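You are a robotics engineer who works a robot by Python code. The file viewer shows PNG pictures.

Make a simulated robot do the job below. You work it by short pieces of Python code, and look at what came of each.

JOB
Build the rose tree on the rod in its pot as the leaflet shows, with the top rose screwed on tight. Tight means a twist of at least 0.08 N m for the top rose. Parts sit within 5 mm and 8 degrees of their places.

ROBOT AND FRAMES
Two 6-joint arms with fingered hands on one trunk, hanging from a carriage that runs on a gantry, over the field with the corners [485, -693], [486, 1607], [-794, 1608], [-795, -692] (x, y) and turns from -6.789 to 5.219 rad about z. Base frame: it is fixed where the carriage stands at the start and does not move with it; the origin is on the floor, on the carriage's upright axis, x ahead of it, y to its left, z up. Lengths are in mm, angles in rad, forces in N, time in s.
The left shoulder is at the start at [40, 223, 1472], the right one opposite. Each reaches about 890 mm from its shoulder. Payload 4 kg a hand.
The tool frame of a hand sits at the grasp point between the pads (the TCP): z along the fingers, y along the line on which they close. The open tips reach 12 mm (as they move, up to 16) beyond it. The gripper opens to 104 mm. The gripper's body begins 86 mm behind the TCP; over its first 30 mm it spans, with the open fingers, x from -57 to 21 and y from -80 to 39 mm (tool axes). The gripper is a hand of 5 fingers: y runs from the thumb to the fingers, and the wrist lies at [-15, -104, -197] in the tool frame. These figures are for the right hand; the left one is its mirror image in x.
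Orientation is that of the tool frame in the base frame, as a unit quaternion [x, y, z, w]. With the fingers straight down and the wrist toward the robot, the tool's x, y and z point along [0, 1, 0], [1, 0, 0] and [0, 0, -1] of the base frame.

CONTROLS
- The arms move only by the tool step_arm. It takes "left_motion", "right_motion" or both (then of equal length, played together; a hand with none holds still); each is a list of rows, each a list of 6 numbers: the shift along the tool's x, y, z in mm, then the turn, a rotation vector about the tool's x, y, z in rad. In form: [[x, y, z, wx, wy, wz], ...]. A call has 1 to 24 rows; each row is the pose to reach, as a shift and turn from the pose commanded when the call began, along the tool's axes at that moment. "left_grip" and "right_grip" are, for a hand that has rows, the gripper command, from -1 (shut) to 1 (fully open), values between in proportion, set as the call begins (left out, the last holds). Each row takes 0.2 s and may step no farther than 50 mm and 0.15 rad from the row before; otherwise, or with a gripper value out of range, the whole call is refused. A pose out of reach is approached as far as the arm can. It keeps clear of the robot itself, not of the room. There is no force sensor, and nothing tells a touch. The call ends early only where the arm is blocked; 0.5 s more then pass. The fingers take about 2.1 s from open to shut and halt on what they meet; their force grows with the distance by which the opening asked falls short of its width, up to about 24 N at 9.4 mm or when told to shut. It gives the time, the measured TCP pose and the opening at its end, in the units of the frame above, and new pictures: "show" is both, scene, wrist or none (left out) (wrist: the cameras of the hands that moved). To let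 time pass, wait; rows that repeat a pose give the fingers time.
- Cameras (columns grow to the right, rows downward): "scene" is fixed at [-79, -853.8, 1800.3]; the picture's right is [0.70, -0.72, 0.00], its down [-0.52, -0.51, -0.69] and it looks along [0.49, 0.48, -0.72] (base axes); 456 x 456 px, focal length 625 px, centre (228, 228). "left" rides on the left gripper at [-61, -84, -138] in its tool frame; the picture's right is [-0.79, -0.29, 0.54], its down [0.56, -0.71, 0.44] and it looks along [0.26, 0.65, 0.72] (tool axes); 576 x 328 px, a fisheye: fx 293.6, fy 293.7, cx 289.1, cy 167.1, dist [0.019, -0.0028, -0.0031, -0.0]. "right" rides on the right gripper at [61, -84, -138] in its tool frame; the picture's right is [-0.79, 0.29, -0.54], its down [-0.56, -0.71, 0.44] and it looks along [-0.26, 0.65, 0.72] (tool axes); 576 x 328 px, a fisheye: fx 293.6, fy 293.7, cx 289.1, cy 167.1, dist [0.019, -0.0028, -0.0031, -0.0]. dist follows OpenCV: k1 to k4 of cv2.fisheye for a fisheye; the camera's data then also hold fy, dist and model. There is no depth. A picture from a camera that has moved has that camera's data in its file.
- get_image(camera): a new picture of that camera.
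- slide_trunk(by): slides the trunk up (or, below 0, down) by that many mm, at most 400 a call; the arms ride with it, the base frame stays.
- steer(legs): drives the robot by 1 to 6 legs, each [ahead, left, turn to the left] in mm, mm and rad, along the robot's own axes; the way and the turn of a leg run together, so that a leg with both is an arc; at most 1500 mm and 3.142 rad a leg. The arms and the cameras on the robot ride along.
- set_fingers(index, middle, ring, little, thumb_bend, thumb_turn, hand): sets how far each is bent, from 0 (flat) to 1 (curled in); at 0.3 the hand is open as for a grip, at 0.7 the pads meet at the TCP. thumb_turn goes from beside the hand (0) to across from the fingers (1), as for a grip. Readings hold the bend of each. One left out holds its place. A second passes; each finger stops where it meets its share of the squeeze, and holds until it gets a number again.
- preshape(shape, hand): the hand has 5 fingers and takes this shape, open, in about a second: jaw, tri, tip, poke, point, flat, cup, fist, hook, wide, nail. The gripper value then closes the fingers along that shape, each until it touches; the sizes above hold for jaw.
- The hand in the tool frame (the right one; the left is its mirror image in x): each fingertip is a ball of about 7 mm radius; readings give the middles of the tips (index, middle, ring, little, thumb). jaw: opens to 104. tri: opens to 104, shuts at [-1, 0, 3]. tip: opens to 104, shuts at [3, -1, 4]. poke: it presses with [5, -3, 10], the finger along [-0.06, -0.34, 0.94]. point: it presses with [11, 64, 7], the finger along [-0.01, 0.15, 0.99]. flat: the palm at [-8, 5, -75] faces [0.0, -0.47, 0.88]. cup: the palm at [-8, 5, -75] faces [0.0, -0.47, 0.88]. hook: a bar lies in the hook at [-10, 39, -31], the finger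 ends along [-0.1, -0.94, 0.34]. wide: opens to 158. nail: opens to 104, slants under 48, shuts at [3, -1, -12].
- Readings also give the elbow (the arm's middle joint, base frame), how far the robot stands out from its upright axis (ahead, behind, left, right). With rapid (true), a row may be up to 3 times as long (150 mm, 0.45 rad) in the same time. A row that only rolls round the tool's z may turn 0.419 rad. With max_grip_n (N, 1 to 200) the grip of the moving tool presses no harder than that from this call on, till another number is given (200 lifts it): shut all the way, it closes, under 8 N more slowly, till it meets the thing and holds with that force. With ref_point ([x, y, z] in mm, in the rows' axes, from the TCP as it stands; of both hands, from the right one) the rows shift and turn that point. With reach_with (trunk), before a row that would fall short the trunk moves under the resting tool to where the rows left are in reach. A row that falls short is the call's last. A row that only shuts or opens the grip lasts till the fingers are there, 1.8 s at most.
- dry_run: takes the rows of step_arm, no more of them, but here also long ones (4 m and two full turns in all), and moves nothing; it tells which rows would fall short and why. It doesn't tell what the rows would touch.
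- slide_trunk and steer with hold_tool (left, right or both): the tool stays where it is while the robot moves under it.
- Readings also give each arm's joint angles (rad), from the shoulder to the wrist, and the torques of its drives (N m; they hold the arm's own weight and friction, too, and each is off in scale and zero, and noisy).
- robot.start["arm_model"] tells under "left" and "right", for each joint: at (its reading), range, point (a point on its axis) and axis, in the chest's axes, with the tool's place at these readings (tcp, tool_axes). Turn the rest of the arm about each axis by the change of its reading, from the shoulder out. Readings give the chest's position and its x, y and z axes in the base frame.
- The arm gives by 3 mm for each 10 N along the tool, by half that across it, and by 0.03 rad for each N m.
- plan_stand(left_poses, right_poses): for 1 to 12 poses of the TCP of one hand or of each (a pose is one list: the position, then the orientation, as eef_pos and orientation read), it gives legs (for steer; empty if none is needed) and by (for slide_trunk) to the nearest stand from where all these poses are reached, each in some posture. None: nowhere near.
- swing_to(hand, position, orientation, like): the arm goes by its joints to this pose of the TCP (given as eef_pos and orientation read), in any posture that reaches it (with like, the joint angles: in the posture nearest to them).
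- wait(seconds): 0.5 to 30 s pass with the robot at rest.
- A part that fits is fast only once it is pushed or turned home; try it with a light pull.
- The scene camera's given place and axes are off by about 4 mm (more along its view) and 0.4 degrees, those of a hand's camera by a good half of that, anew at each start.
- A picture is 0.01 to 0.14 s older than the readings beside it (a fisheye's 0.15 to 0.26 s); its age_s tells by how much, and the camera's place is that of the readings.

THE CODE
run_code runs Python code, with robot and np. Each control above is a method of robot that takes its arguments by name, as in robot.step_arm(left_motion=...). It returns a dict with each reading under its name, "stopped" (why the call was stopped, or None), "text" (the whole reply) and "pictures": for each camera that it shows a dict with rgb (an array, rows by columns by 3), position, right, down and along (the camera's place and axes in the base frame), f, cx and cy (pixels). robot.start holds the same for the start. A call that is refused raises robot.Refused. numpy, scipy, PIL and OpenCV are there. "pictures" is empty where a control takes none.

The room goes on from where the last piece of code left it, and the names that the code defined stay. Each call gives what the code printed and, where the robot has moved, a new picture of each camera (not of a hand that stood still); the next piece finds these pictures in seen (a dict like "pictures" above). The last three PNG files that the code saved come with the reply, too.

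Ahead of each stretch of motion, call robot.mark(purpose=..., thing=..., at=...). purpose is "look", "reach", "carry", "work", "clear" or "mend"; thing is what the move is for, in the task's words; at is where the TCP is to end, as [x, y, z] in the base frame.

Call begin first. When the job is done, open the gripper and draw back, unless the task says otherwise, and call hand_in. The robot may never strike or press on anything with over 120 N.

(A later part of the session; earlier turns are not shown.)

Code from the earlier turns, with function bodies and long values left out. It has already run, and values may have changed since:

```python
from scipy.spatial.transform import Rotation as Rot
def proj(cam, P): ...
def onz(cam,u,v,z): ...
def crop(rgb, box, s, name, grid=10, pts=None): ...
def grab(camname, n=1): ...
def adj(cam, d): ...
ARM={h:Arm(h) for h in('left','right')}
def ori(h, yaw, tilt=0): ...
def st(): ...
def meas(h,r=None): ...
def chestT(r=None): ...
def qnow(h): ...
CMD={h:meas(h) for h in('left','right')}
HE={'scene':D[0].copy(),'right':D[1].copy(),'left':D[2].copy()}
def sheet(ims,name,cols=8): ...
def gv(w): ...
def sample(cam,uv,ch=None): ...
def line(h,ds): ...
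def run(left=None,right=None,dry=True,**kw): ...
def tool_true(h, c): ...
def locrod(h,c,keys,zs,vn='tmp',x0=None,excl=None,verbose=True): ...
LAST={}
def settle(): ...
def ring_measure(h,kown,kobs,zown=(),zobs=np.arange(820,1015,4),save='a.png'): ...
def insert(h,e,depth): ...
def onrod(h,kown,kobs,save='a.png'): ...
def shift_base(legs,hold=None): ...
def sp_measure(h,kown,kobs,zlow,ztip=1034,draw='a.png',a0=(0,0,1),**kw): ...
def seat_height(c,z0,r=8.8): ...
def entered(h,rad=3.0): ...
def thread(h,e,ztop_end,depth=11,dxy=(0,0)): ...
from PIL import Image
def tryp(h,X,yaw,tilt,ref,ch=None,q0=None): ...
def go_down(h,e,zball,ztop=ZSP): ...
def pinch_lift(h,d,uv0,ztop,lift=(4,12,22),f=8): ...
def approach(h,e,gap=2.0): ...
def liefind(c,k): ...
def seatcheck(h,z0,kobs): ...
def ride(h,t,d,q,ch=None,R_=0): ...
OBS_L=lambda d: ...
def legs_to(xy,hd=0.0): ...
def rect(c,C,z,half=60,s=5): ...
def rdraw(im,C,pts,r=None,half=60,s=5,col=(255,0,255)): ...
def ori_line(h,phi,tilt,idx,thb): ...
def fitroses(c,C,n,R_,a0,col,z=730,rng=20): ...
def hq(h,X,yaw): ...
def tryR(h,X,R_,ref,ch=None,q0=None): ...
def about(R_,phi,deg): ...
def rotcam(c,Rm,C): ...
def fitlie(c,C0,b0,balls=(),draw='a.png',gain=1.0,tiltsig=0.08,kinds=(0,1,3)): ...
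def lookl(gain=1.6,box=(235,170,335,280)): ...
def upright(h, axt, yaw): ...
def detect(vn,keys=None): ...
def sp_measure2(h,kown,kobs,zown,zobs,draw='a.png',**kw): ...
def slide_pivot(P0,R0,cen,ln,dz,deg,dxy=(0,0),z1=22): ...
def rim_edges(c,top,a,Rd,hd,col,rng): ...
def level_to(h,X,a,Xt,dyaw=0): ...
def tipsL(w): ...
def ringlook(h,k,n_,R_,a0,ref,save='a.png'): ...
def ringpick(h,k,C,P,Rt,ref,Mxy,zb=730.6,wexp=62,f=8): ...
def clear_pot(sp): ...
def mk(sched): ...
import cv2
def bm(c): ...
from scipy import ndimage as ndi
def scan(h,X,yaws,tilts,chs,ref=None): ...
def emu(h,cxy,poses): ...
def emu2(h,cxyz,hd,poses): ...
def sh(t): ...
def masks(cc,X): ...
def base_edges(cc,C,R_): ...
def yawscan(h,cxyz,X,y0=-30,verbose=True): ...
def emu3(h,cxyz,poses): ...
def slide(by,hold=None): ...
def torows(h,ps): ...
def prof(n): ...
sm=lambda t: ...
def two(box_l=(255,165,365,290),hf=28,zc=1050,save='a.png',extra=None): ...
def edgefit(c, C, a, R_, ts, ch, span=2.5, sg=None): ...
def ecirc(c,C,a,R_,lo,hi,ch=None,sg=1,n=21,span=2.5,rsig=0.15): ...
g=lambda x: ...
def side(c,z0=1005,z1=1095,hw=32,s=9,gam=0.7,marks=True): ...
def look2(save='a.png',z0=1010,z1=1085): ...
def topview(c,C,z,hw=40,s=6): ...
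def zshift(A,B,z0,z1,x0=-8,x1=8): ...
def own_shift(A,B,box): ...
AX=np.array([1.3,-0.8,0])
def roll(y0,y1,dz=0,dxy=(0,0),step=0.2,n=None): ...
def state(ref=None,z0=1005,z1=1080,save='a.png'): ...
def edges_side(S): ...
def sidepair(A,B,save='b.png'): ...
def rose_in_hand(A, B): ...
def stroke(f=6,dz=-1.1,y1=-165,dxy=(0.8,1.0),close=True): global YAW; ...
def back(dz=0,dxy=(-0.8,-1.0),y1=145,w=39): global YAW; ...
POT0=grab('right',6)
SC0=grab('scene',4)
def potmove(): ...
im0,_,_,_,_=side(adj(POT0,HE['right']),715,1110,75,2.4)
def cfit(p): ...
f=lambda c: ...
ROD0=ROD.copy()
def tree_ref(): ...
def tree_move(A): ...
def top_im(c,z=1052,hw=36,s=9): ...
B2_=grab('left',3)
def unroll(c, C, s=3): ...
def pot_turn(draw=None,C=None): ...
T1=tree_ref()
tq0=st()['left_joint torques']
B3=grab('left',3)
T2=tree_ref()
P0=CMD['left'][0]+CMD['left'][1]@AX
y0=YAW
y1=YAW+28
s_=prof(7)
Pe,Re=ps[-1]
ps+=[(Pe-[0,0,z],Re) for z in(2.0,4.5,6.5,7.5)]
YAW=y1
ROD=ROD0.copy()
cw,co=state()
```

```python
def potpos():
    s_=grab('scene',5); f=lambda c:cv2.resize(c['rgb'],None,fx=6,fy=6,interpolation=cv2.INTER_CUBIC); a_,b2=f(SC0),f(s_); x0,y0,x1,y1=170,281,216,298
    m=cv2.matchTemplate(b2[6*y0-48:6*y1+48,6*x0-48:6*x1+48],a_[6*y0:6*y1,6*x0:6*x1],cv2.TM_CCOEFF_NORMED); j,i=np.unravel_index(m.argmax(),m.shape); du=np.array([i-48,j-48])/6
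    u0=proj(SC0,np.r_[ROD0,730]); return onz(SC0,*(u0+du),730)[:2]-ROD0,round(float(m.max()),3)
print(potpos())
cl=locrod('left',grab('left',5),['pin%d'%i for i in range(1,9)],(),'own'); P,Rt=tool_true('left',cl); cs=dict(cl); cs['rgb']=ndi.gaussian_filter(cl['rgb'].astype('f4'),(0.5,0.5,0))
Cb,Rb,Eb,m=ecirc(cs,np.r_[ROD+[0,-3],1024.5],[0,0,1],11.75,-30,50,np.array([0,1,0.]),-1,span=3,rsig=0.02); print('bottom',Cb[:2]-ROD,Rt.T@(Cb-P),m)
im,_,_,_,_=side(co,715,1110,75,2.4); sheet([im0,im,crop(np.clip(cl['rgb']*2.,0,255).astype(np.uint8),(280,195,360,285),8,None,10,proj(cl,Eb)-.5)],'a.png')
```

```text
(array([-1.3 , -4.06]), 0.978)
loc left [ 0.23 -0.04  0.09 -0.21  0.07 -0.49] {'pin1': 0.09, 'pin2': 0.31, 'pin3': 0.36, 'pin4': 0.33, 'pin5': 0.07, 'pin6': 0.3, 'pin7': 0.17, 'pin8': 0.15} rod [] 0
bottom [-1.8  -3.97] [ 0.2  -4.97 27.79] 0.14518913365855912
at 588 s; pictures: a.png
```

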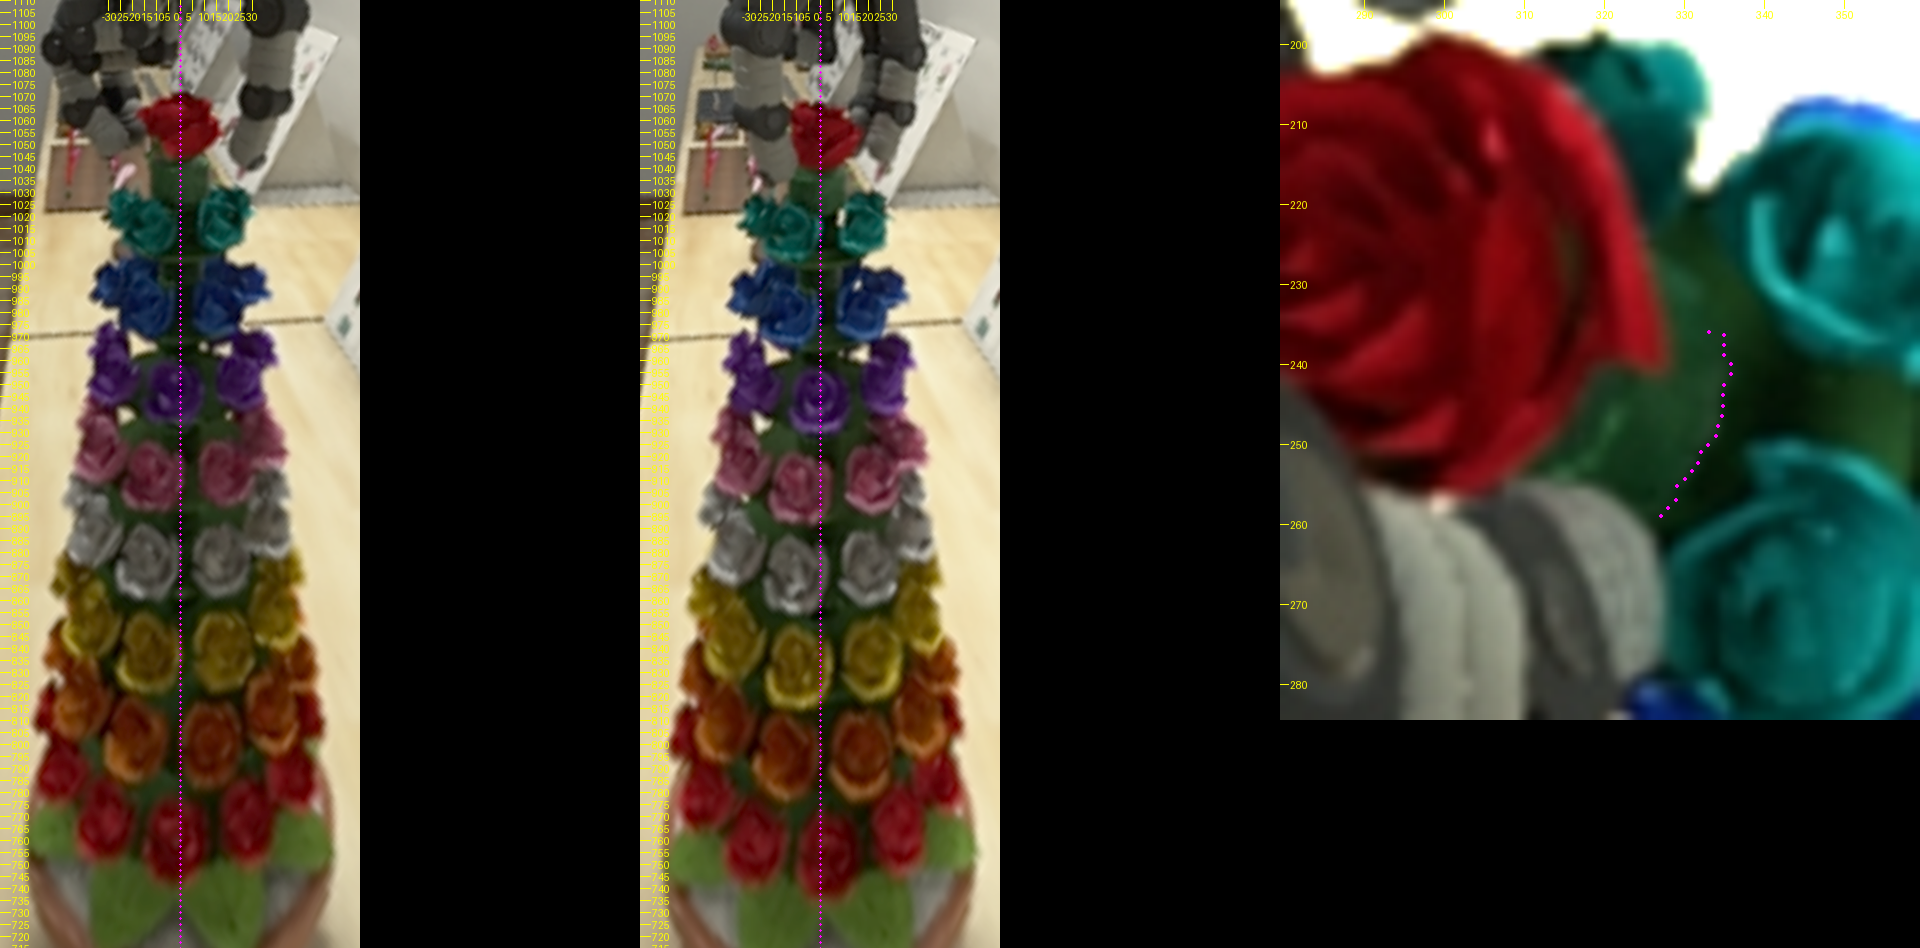

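```python
ROD=ROD0+np.array([-1.4,-4.0])
d=Rt@np.array([-1.1,-4.0,0]); d[2]=1059.0-CMD['left'][0][2]; print(d)
robot.mark(purpose='work',thing='top rose',at=(CMD['left'][0]+d-[0,0,4]).round(1).tolist())
r=run(left=line('left',[d*.6,d]),left_grip=gv(38)); T0=tree_ref(); print('free',st()['left_joint torques'])
r=run(left=line('left',[[0,0,0]]),left_grip=-1,max_grip_n=18); A4=grab('left',3); print('closed',st()['left_joint torques'],st()['left_fingertips'],tree_move(T0))
r=run(left=line('left',[[0,0,-2.5],[0,0,-4.5]])); A5=grab('left',3); print('pressed',st()['left_joint torques'],st()['left_fingertips'],tree_move(T0),own_shift(A4,A5,(275,205,312,242)))
cw,co=state()
```

```text
[-2.41 -3.37  7.8 ]
left pos [ 519.6 -201.5 1060.1] meas-cmd [1.27 2.78 1.1 ] rot mrad [ 7.22 -3.44  1.28] w 38.6 tips [-8.3, 26.6, 3.9] [-0.3, -28.8, 2.9]
t 589.0 stopped None chest [58.7, -504.8, 1619.5]
free [10.48, -2.12, 1.24, 6.07, -1.51, 0.58, 0.2]
left pos [ 518.9 -203.  1059.8] meas-cmd [0.57 1.28 0.8 ] rot mrad [ 6.28 -0.78  1.28] w 30.5 tips [-6.3, 19.2, 3.4] [-0.5, -23.9, 2.9]
t 590.3 stopped None chest [58.6, -504.9, 1619.5]
closed [11.06, -1.41, 1.18, 6.64, -1.89, 0.71, 0.27] [[-6.3, 19.2, 3.4], [9.8, 18.8, 3.8], [25.7, -7.3, -59.8], [42.2, -9.0, -64.6], [-0.5, -23.9, 2.9]] {'leafF': (0.0, -0.2), 'redF': (0.2, 0.2), 'yelF': (0.0, 0.2), 'potL': (-0.2, -0.2), 'potR': (-0.2, -0.2), 'blue': (0.0, -0.0), 'teal': (0.0, -0.0), 'base': (0.0, -0.0)}
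left pos [ 520.6 -203.7 1057.9] meas-cmd [2.27 0.58 3.4 ] rot mrad [ 4.56 -4.39 -1.39] w 29.4 tips [-6.8, 19.6, 3.1] [-0.5, -23.9, 2.9]
t 591.2 stopped None chest [58.7, -504.9, 1619.5]
pressed [8.91, -1.13, 1.05, 4.78, -1.27, 0.47, 0.2] [[-6.8, 19.6, 3.1], [9.5, 18.8, 2.8], [27.7, -5.6, -66.1], [43.1, -6.7, -70.3], [-0.5, -23.9, 2.9]] {'leafF': (0.0, -0.2), 'redF': (0.0, -0.2), 'yelF': (0.0, 0.2), 'potL': (0.0, -0.2), 'potR': (0.0, -0.0), 'blue': (0.0, -0.0), 'teal': (0.0, -0.0), 'base': (0.0, -0.0)} (np.float64(-1.2), np.float64(-0.8), 0.936)
tcp [   1.1    -1.   1057.92] [   2.2   -0.3 1057.9] z axis [    6.     7. -1000.]
teal (np.float64(1.2), np.float64(-2.0), 0.446) w 29.4 tq [8.91, -1.13, 1.05, 4.78, -1.27, 0.47, 0.2]
at 591 s; pictures: scene, left, a.png
```

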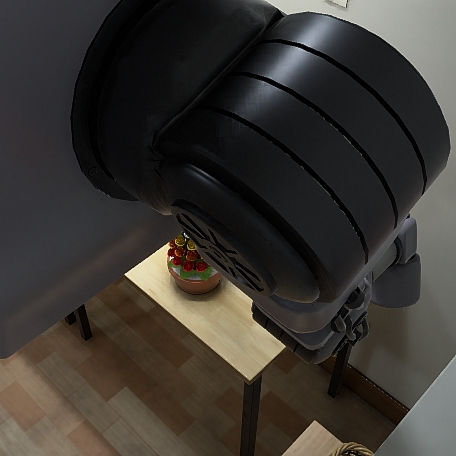

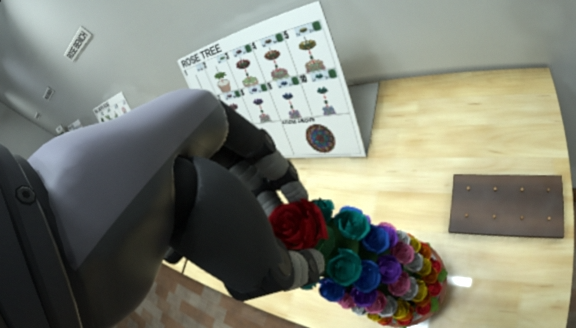

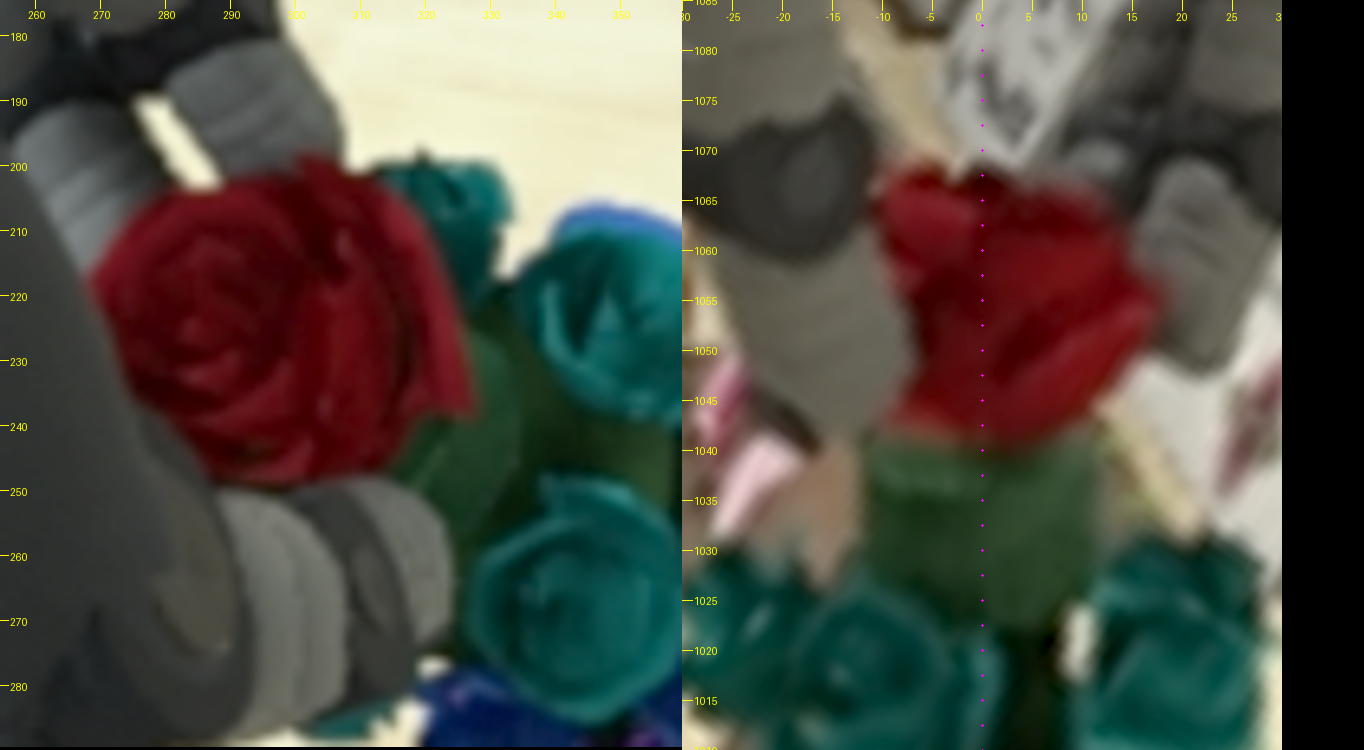

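```python
S3=LAST['side']; pt0=pot_turn(); print(pt0)
r=run(left=roll(YAW,YAW-18,dz=-2.0,n=5)); YAW-=18; A6=grab('left',3)
print('tq',st()['left_joint torques'],st()['left_fingertips'],st()['left_gripper_width'],tree_move(T0),own_shift(A5,A6,(275,205,312,242)),pot_turn())
sheet([top_im(A5,1050),top_im(A6,1050)],'a.png')
b_=grab('right',8); S4=side(adj(b_,HE['right']),1010,1085,30,10)[1:4]; sidepair(S3,S4,'b.png')
sheet([crop(g(x['rgb']),(255,175,360,290),5,None,10) for x in(A5,A6)],'c.png')
```

```text
{'leaf': (6.0, 0.85), 'low': (6.3, 0.8), 'mid': (1.3, 0.75), 'all': (5.0, 0.77)}
left pos [ 518.6 -203.4 1054.4] meas-cmd [0.5 1.3 1.9] rot mrad [ 6.59 -4.53  3.31] w 26.2 tips [-7.1, 16.8, 3.1] [-0.8, -20.3, 2.8]
t 592.7 stopped None chest [58.5, -504.7, 1619.5]
tq [9.04, -1.59, 1.22, 5.9, -1.17, 0.94, 0.15] [[-7.1, 16.8, 3.1], [9.8, 16.5, 3.3], [27.7, -5.6, -66.1], [43.5, -6.4, -70.8], [-0.8, -20.3, 2.8]] 26.2 {'leafF': (-0.4, 0.8), 'redF': (-0.6, 0.8), 'yelF': (-0.4, 0.4), 'potL': (0.0, 0.2), 'potR': (-0.4, 0.2), 'blue': (0.0, 0.2), 'teal': (-0.2, 0.2), 'base': (-0.2, -0.2)} (np.float64(-2.8), np.float64(-4.2), 0.754) {'leaf': (5.0, 0.84), 'low': (5.7, 0.78), 'mid': (1.3, 0.77), 'all': (4.3, 0.78)}
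at 593 s; pictures: scene, left, a.png, b.png, c.png
```

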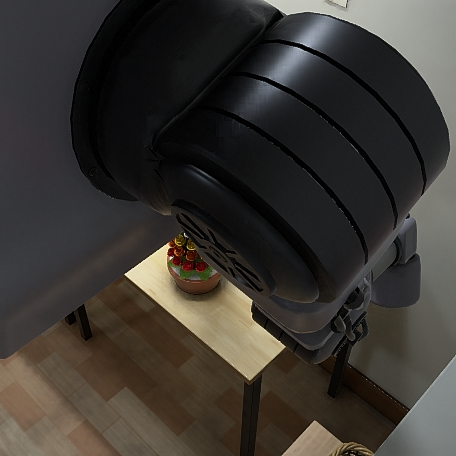

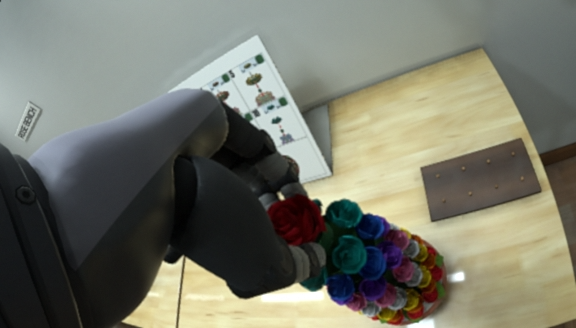

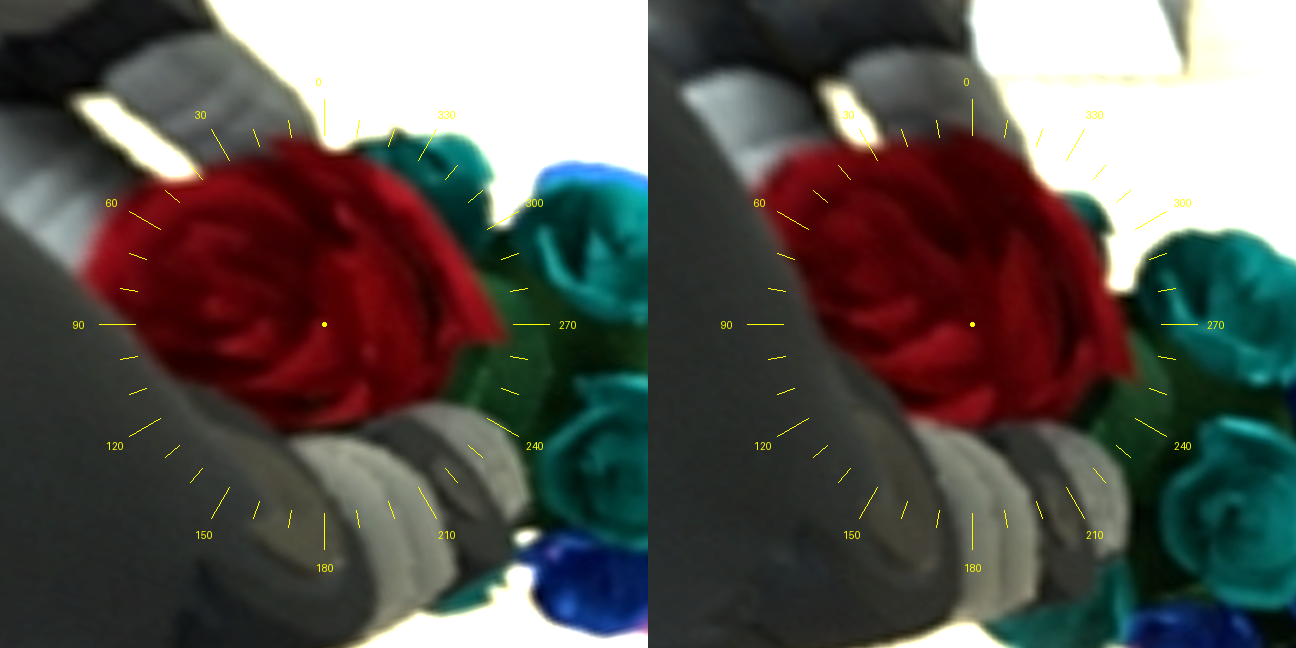

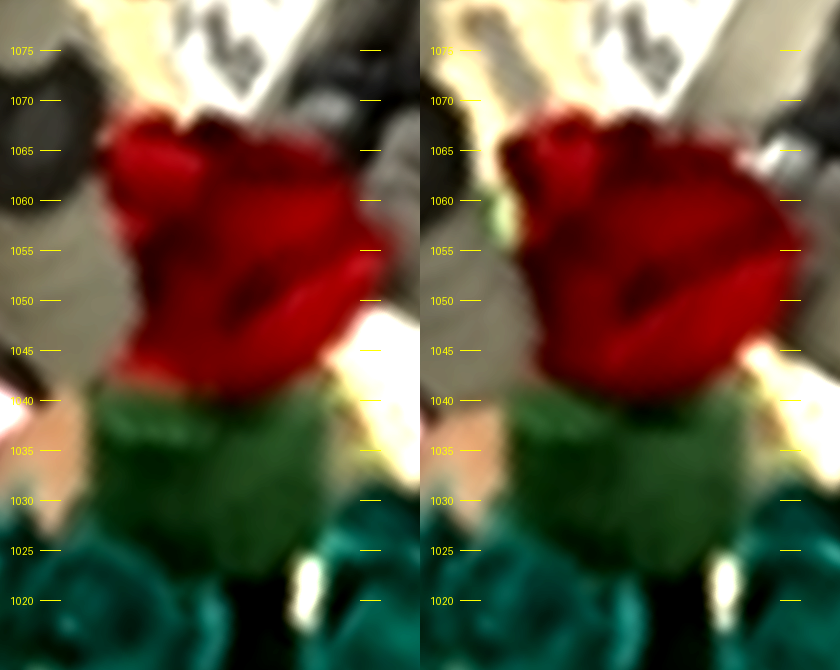

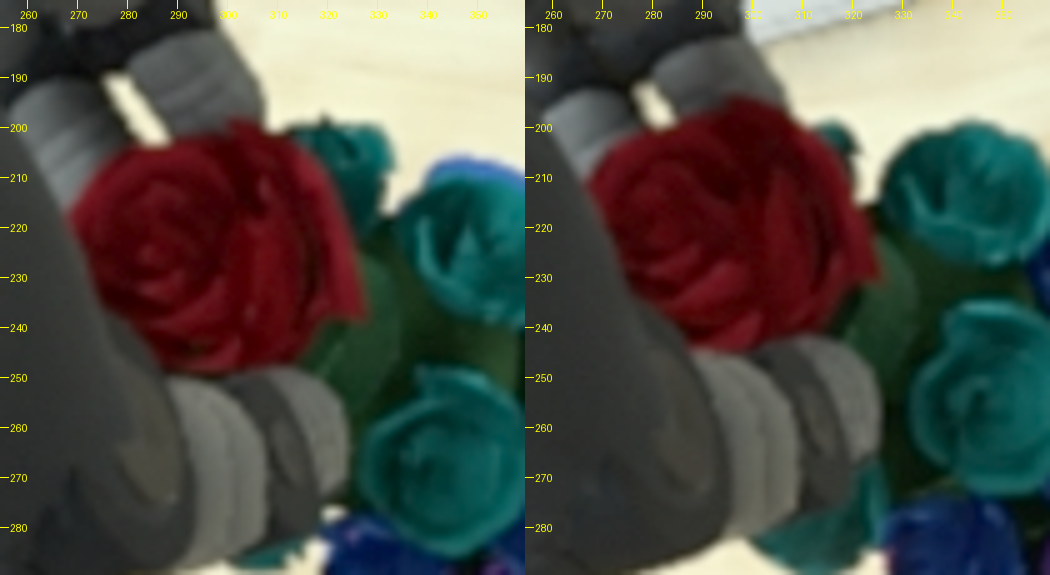

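```python
r=run(left=roll(YAW,YAW-18,dz=-1.0,n=5)); YAW-=18; A7=grab('left',3)
print('tq',st()['left_joint torques'],st()['left_fingertips'],st()['left_gripper_width'],tree_move(T0),own_shift(A6,A7,(275,205,312,242)),pot_turn())
sheet([top_im(A6,1050),top_im(A7,1050)],'a.png')
b_=grab('right',8); S5=side(adj(b_,HE['right']),1010,1085,30,10)[1:4]; sidepair(S4,S5,'b.png')
sheet([crop(g(x['rgb']),(255,175,360,290),5,None,10) for x in(A6,A7)],'c.png')
```

```text
left pos [ 518.4 -205.5 1051.5] meas-cmd [ 0.65 -0.47  0.  ] rot mrad [ 7.11 -1.23  5.66] w 24.6 tips [-7.1, 16.8, 3.1] [-0.4, -19.1, 1.8]
t 593.9 stopped None chest [58.5, -504.9, 1619.4]
tq [11.61, 0.82, 1.07, 7.4, -1.56, 1.1, 0.08] [[-7.1, 16.8, 3.1], [10.3, 18.3, 4.6], [27.7, -5.6, -66.1], [43.5, -6.4, -70.8], [-0.4, -19.1, 1.8]] 24.6 {'leafF': (-6.4, 4.2), 'redF': (-7.6, 2.2), 'yelF': (-6.0, 1.0), 'potL': (0.6, 2.0), 'potR': (-0.4, 0.4), 'blue': (0.8, 0.8), 'teal': (0.0, 0.6), 'base': (0.0, -0.6)} (np.float64(-6.6), np.float64(-1.8), 0.71) {'leaf': (-3.0, 0.82), 'low': (-1.7, 0.79), 'mid': (0.3, 0.89), 'all': (-0.7, 0.85)}
at 594 s; pictures: scene, left, a.png, b.png, c.png
```

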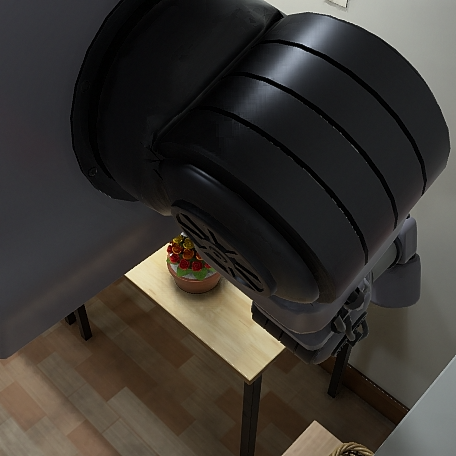

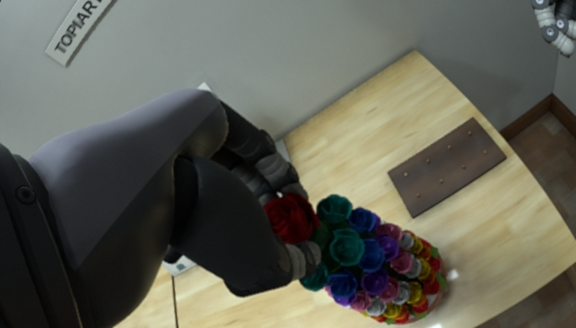

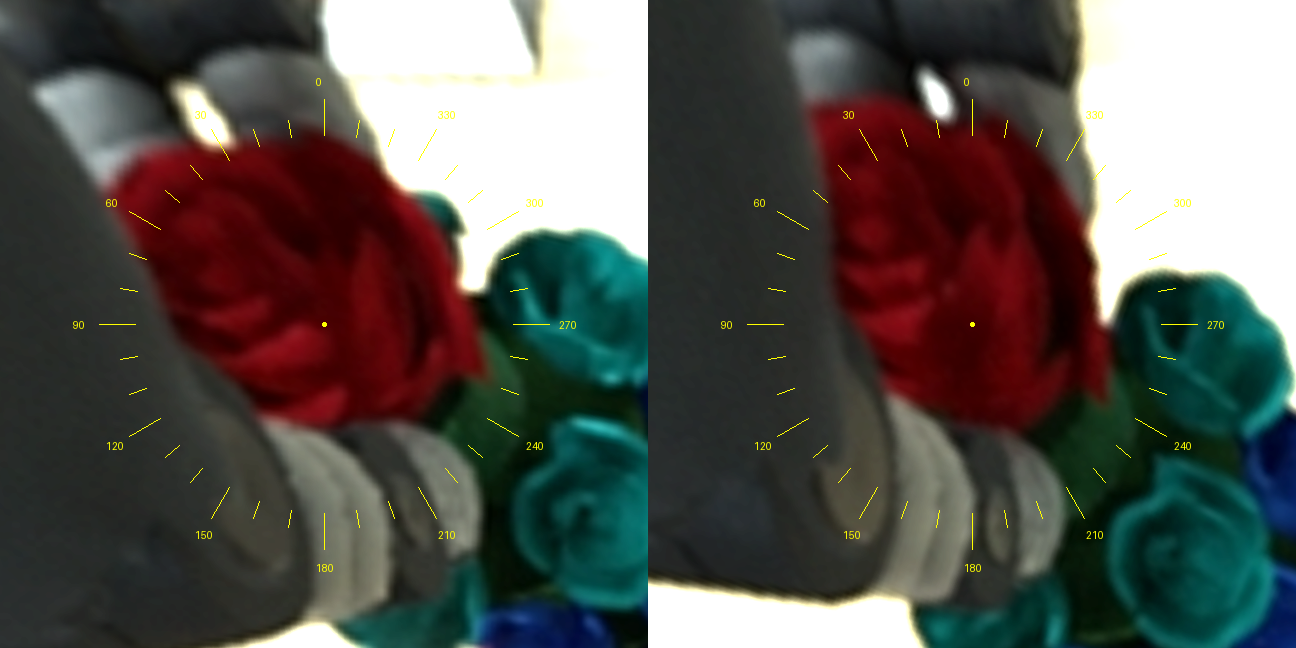

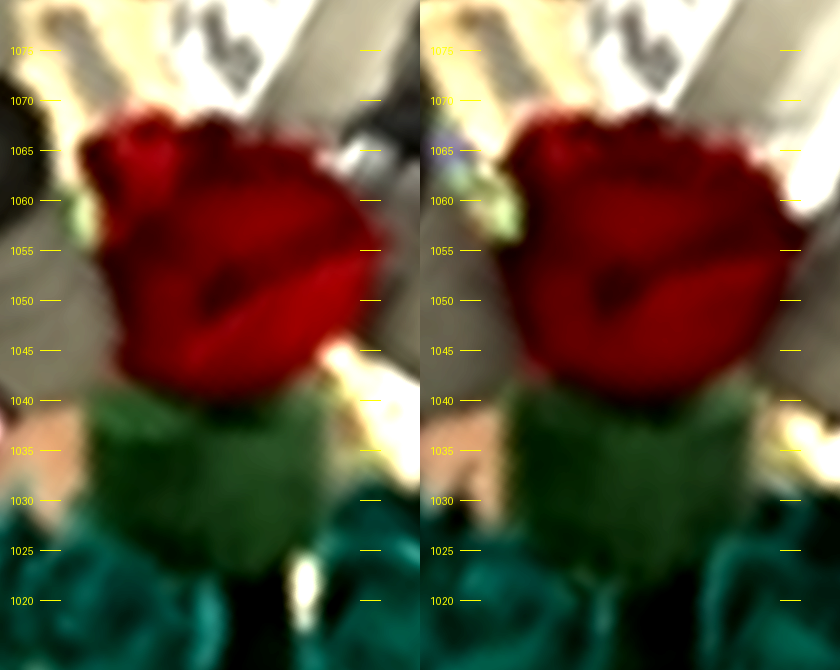

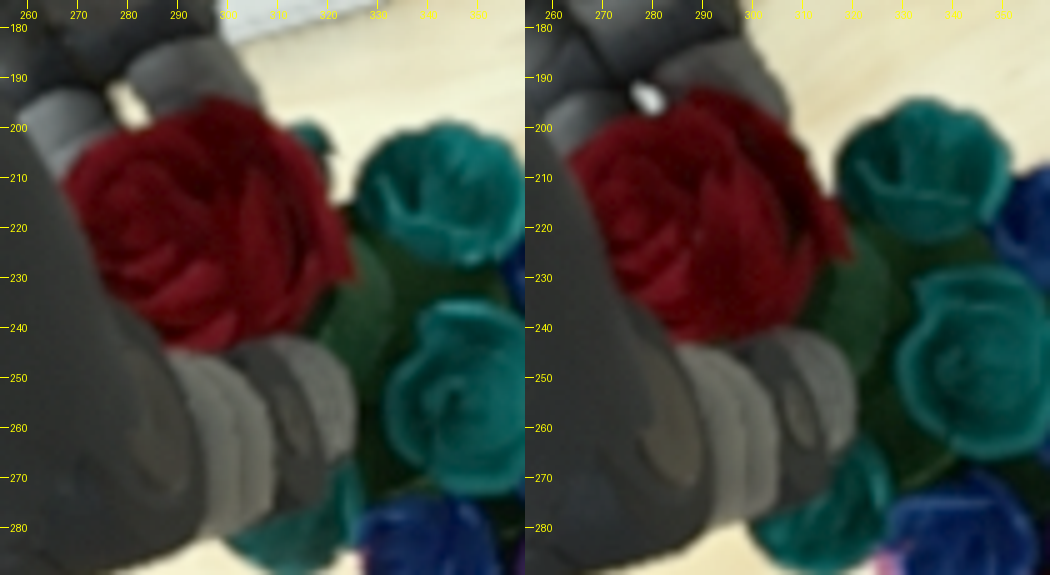

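```python
tqL=st()['left_joint torques']; print('pot',potpos())
robot.mark(purpose='clear',thing='top rose',at=(CMD['left'][0]+[0,0,8]).round(1).tolist())
r=run(left=line('left',[[0,0,0]]),left_grip=gv(42)); tqF=st()['left_joint torques']; print(tqL,tqF)
A8=grab('left',4); print('pot',potpos(),pot_turn(),tree_move(T0))
b_=grab('right',8); S6=side(adj(b_,HE['right']),1010,1085,30,10)[1:4]; sidepair(S5,S6,'b.png')
sheet([top_im(A7,1050),top_im(A8,1050)],'a.png')
```

```text
pot (array([-0.23, -2.43]), 0.983)
left pos [ 517.6 -205.2 1052. ] meas-cmd [-0.15 -0.17  0.5 ] rot mrad [8.48 0.22 4.2 ] w 42.4 tips [-7.9, 27.9, 3.1] [0.2, -30.1, 3.8]
t 595.6 stopped None chest [58.7, -504.8, 1619.5]
[11.61, 0.82, 1.07, 7.4, -1.56, 1.1, 0.08] [9.07, -0.03, 1.1, 6.61, -1.16, 0.79, 0.22]
pot (array([-0.15, -1.83]), 0.982) {'leaf': (-3.0, 0.81), 'low': (-2.3, 0.78), 'mid': (0.7, 0.85), 'all': (-1.0, 0.82)} {'leafF': (-6.8, 4.8), 'redF': (-8.0, 2.4), 'yelF': (-7.0, 1.6), 'potL': (0.6, 3.6), 'potR': (-0.6, 0.2), 'blue': (0.6, 1.0), 'teal': (0.2, 0.8), 'base': (0.2, 0.4)}
at 596 s; pictures: scene, left, b.png, a.png
```

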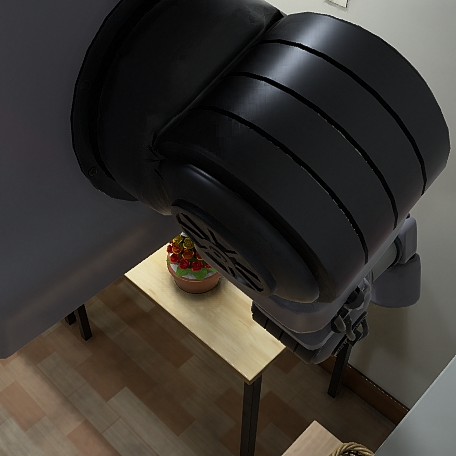

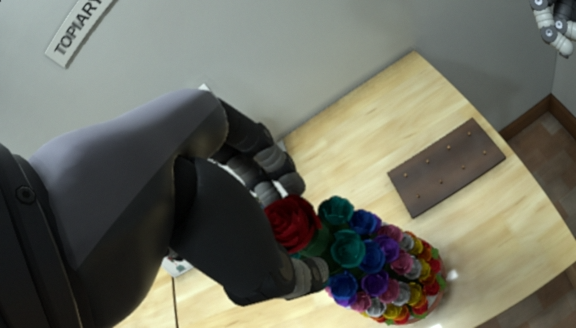

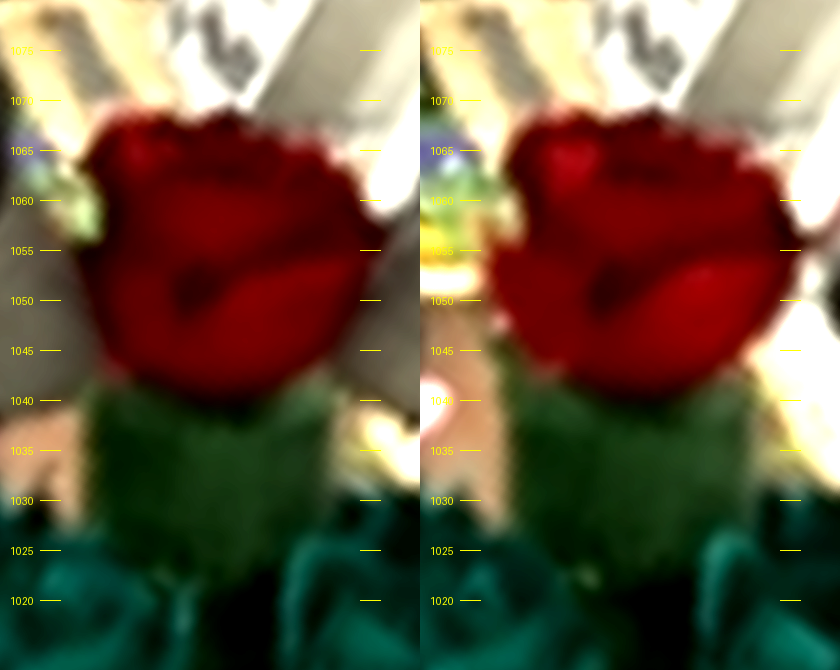

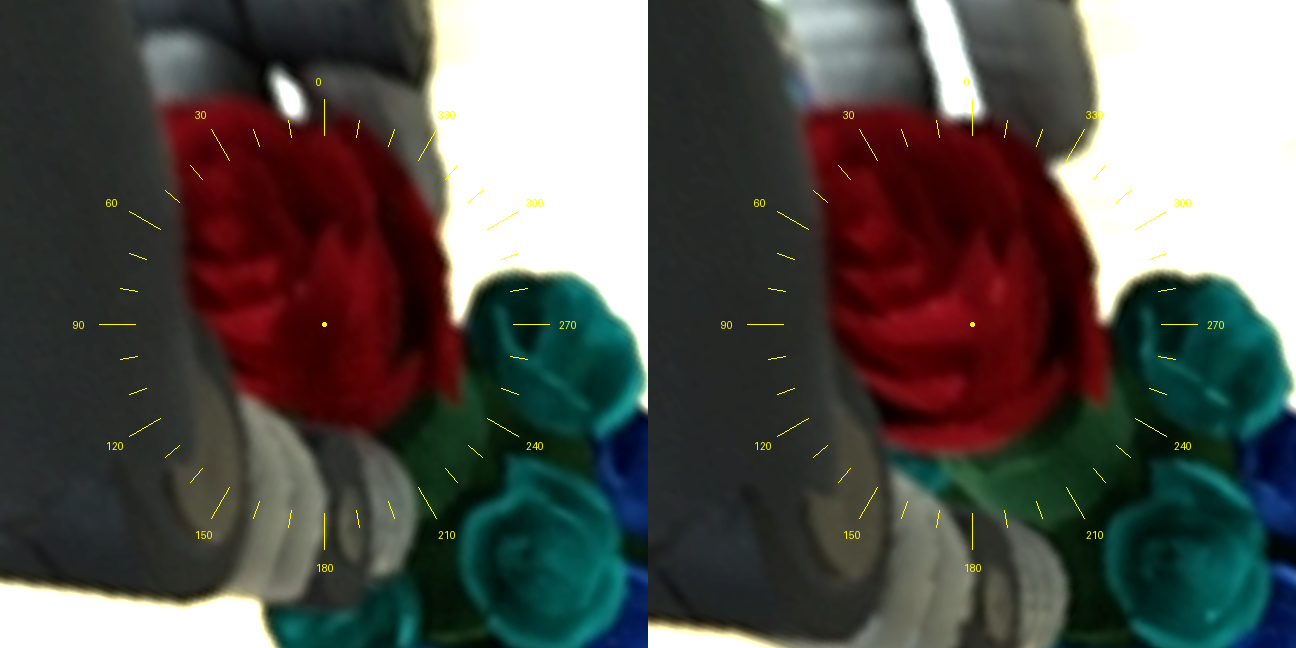

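```python
a=ARM['left']; q=qnow('left'); c_,Rc_=chestT(); out=a.fk(q); p0,R0_=out[0],out[1]
J=np.zeros((6,6))
for i in range(6):
    dq=np.zeros(6); dq[i]=1e-5; o=a.fk(q+dq); J[:3,i]=(o[0]-p0)/1e-5/1000; J[3:,i]=Rot.from_matrix(o[1]@R0_.T).as_rotvec()/1e-5
print(st()['left_joint angles'],q); print(J.round(2))
dt=(np.array(tqL)-np.array(tqF))[[0,1,3,4,5,6]]
for sig in ([1,1,.7,.25,.15,.04],[1.5,1.5,1,.4,.2,.03]):
    sig=np.array(sig); A_=J.T/sig[:,None]; prior=np.diag(1/np.array([2,2,5,.05,.05,1.0])); H=np.r_[A_,prior]; w=np.linalg.lstsq(H,np.r_[dt/sig,np.zeros(6)],rcond=None)[0]; Cv=np.linalg.inv(H.T@H)
    print('wrench on the rose',w.round(3),'+-',np.sqrt(np.diag(Cv)).round(3))
```

```text
[-0.072, 0.061, 0.0, 1.653, 0.01, -0.935, 0.07] [-0.07  0.06  1.65  0.01 -0.94  0.07]
[[ 0.57  0.01  0.22 -0.    0.2   0.01]
 [ 0.    0.53 -0.03 -0.2  -0.01 -0.03]
 [ 0.42  0.08  0.41 -0.06  0.11  0.01]
 [ 0.    1.   -0.   -1.   -0.   -0.6 ]
 [-1.    0.   -1.    0.   -1.   -0.04]
 [-0.   -0.07 -0.06 -0.01 -0.05  0.8 ]]
wrench on the rose [ 0.55  1.07  2.38  0.    0.   -0.16] +- [1.21 0.99 1.77 0.05 0.05 0.07]
wrench on the rose [ 0.46  0.82  2.34  0.    0.   -0.17] +- [1.4  1.3  2.16 0.05 0.05 0.08]
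at 596 s; pictures: none, as the robot has not moved
```

```python
ROD=ROD0+np.array([-0.4,-2.2])
cl=locrod('left',A8,['pin%d'%i for i in range(1,9)],(),'own',verbose=False); P,Rt=tool_true('left',cl); cs=dict(cl); cs['rgb']=ndi.gaussian_filter(cl['rgb'].astype('f4'),(0.5,0.5,0))
Cb,Rb,Eb,m=ecirc(cs,np.r_[ROD,1024.5],[0,0,1],11.75,-40,40,np.array([0,1,0.]),-1,span=3,rsig=0.02); tb=Rt.T@(Cb-P); print('bottom',Cb[:2]-ROD,tb,m, 'tcp',P[:2]-ROD,meas('left')[0][:2]-ROD)
off=0.5*(Cb[:2]+ROD)-(P+Rt@AX)[:2]; print('off',off)
assert np.linalg.norm(off)<5
ps=roll(YAW,YAW+15,dz=1060.0-CMD['left'][0][2],dxy=off,n=4)
robot.mark(purpose='work',thing='top rose',at=(ps[-1][0]-[0,0,6]).round(1).tolist())
r=run(left=ps); YAW+=15; T0=tree_ref(); print('free',st()['left_joint torques'])
r=run(left=line('left',[[0,0,0]]),left_grip=-1,max_grip_n=22); A9=grab('left',3); print('closed',st()['left_joint torques'],st()['left_fingertips'],tree_move(T0))
S7=side(adj(grab('right',8),HE['right']),1010,1085,30,10)[1:4]; pt0=pot_turn(); print(pt0)
sheet([crop(g(x['rgb']),(255,175,360,290),5,None,10) for x in(A5,A9)],'c.png')
```

```text
bottom [-1.07  1.89] [ 3.76 -0.42 27.98] 0.09848732548734418 tcp [-0.46 -2.03] [-1.8 -3.6]
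off [0.8  1.72]
left pos [ 519.4 -201.9 1061.9] meas-cmd [0.55 1.14 1.9 ] rot mrad [2.79 0.44 4.05] w 42.2 tips [-7.9, 27.9, 3.1] [0.2, -30.1, 3.8]
t 596.7 stopped None chest [58.7, -504.8, 1619.5]
free [9.78, -1.03, 1.13, 6.26, -1.44, 0.72, 0.25]
left pos [ 519.2 -201.8 1061.5] meas-cmd [0.35 1.24 1.5 ] rot mrad [ 3.97  2.06 -0.37] w 29.1 tips [-6.7, 19.8, 4.3] [-0.6, -24.0, 3.0]
t 597.8 stopped None chest [58.6, -504.9, 1619.5]
closed [8.97, -0.79, 1.03, 6.89, -1.54, 0.71, 0.16] [[-6.7, 19.8, 4.3], [10.8, 20.0, 4.1], [26.2, -7.5, -55.1], [42.6, -9.6, -62.5], [-0.6, -24.0, 3.0]] {'leafF': (-0.8, -0.8), 'redF': (-0.8, -0.8), 'yelF': (-0.8, -0.8), 'potL': (-1.4, 1.6), 'potR': (-0.8, -1.2), 'blue': (-0.8, -0.4), 'teal': (-0.8, -0.4), 'base': (-0.2, -0.2)}
{'leaf': (-4.7, 0.79), 'low': (-4.0, 0.8), 'mid': (-2.0, 0.86), 'all': (-3.0, 0.84)}
at 598 s; pictures: scene, left, c.png
```

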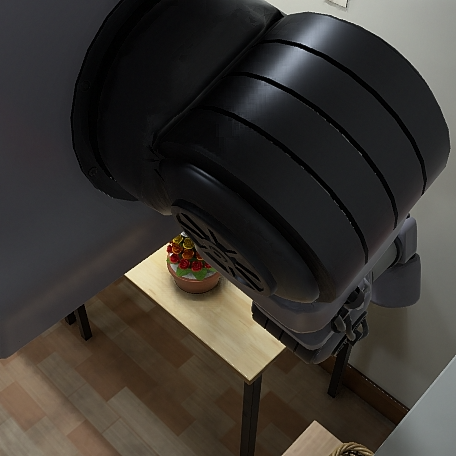

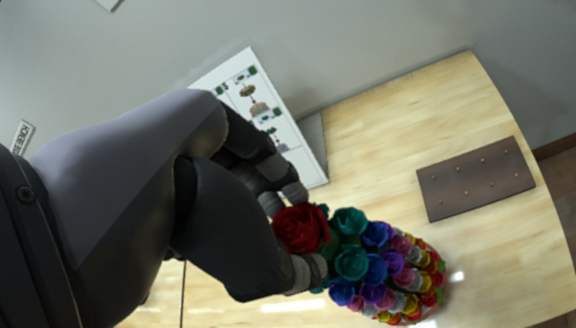

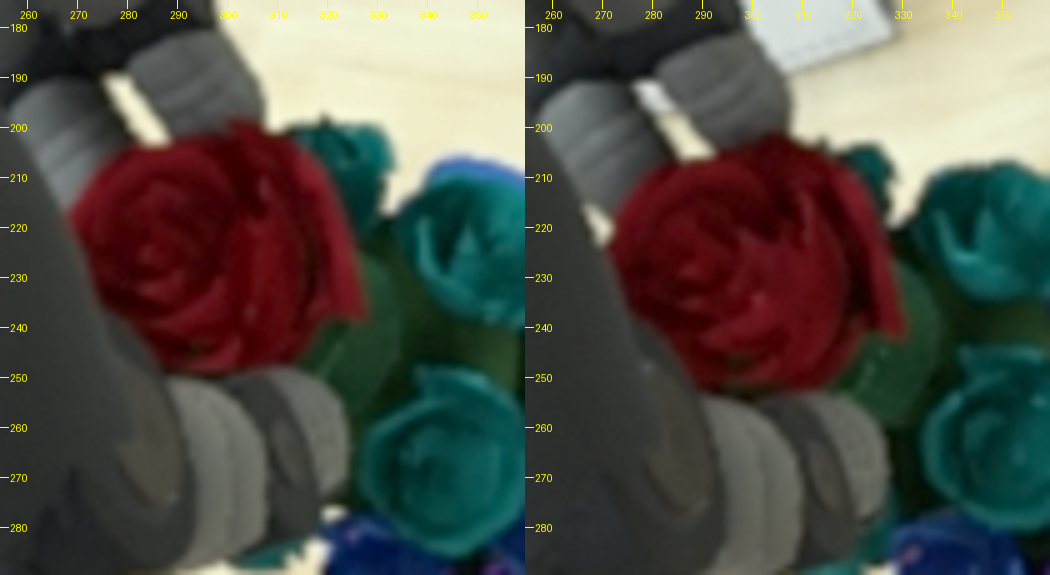

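```python
P0=CMD['left'][0]+CMD['left'][1]@AX
ps=[(P0+[0,0,z]-ori('left',YAW-t,0)@AX,ori('left',YAW-t,0)) for z,t in[(-3,0),(-6,2),(-7.5,8),(-8.7,14.5),(-9.5,19.5),(-10,22)]]
r=run(left=ps); YAW-=22; A10=grab('left',3); tqL=st()['left_joint torques']
print('tq',tqL,st()['left_fingertips'],st()['left_gripper_width'],tree_move(T0),pot_turn(),potpos())
sheet([top_im(A9,1050),top_im(A10,1050)],'a.png')
S8=side(adj(grab('right',8),HE['right']),1010,1085,30,10)[1:4]; sidepair(S7,S8,'b.png')
sheet([crop(g(x['rgb']),(255,175,360,290),5,None,10) for x in(A9,A10)],'c.png')
```

```text
left pos [ 517.9 -201.8 1050. ] meas-cmd [-0.49  1.61  0.  ] rot mrad [ 5.65 -0.2   1.95] w 22.7 tips [-7.7, 17.6, 2.8] [0.1, -16.9, 1.7]
t 600.2 stopped None chest [58.4, -504.9, 1619.4]
tq [11.88, 1.38, 0.97, 8.69, -1.33, 1.31, 0.19] [[-7.7, 17.6, 2.8], [9.7, 17.0, 3.7], [26.9, -4.2, -66.1], [42.8, -7.0, -70.9], [0.1, -16.9, 1.7]] 22.7 {'leafF': (-5.4, -3.0), 'redF': (-7.0, -1.2), 'yelF': (-5.8, 1.2), 'potL': (1.4, -1.2), 'potR': (1.6, -1.2), 'blue': (2.6, -1.4), 'teal': (0.6, 2.0), 'base': (1.8, -0.8)} {'leaf': (-10.7, 0.72), 'low': (-11.0, 0.77), 'mid': (4.3, 0.53), 'all': (-10.0, 0.57)} (array([ 0.37, -2.36]), 0.98)
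at 600 s; pictures: scene, left, a.png, b.png, c.png
```

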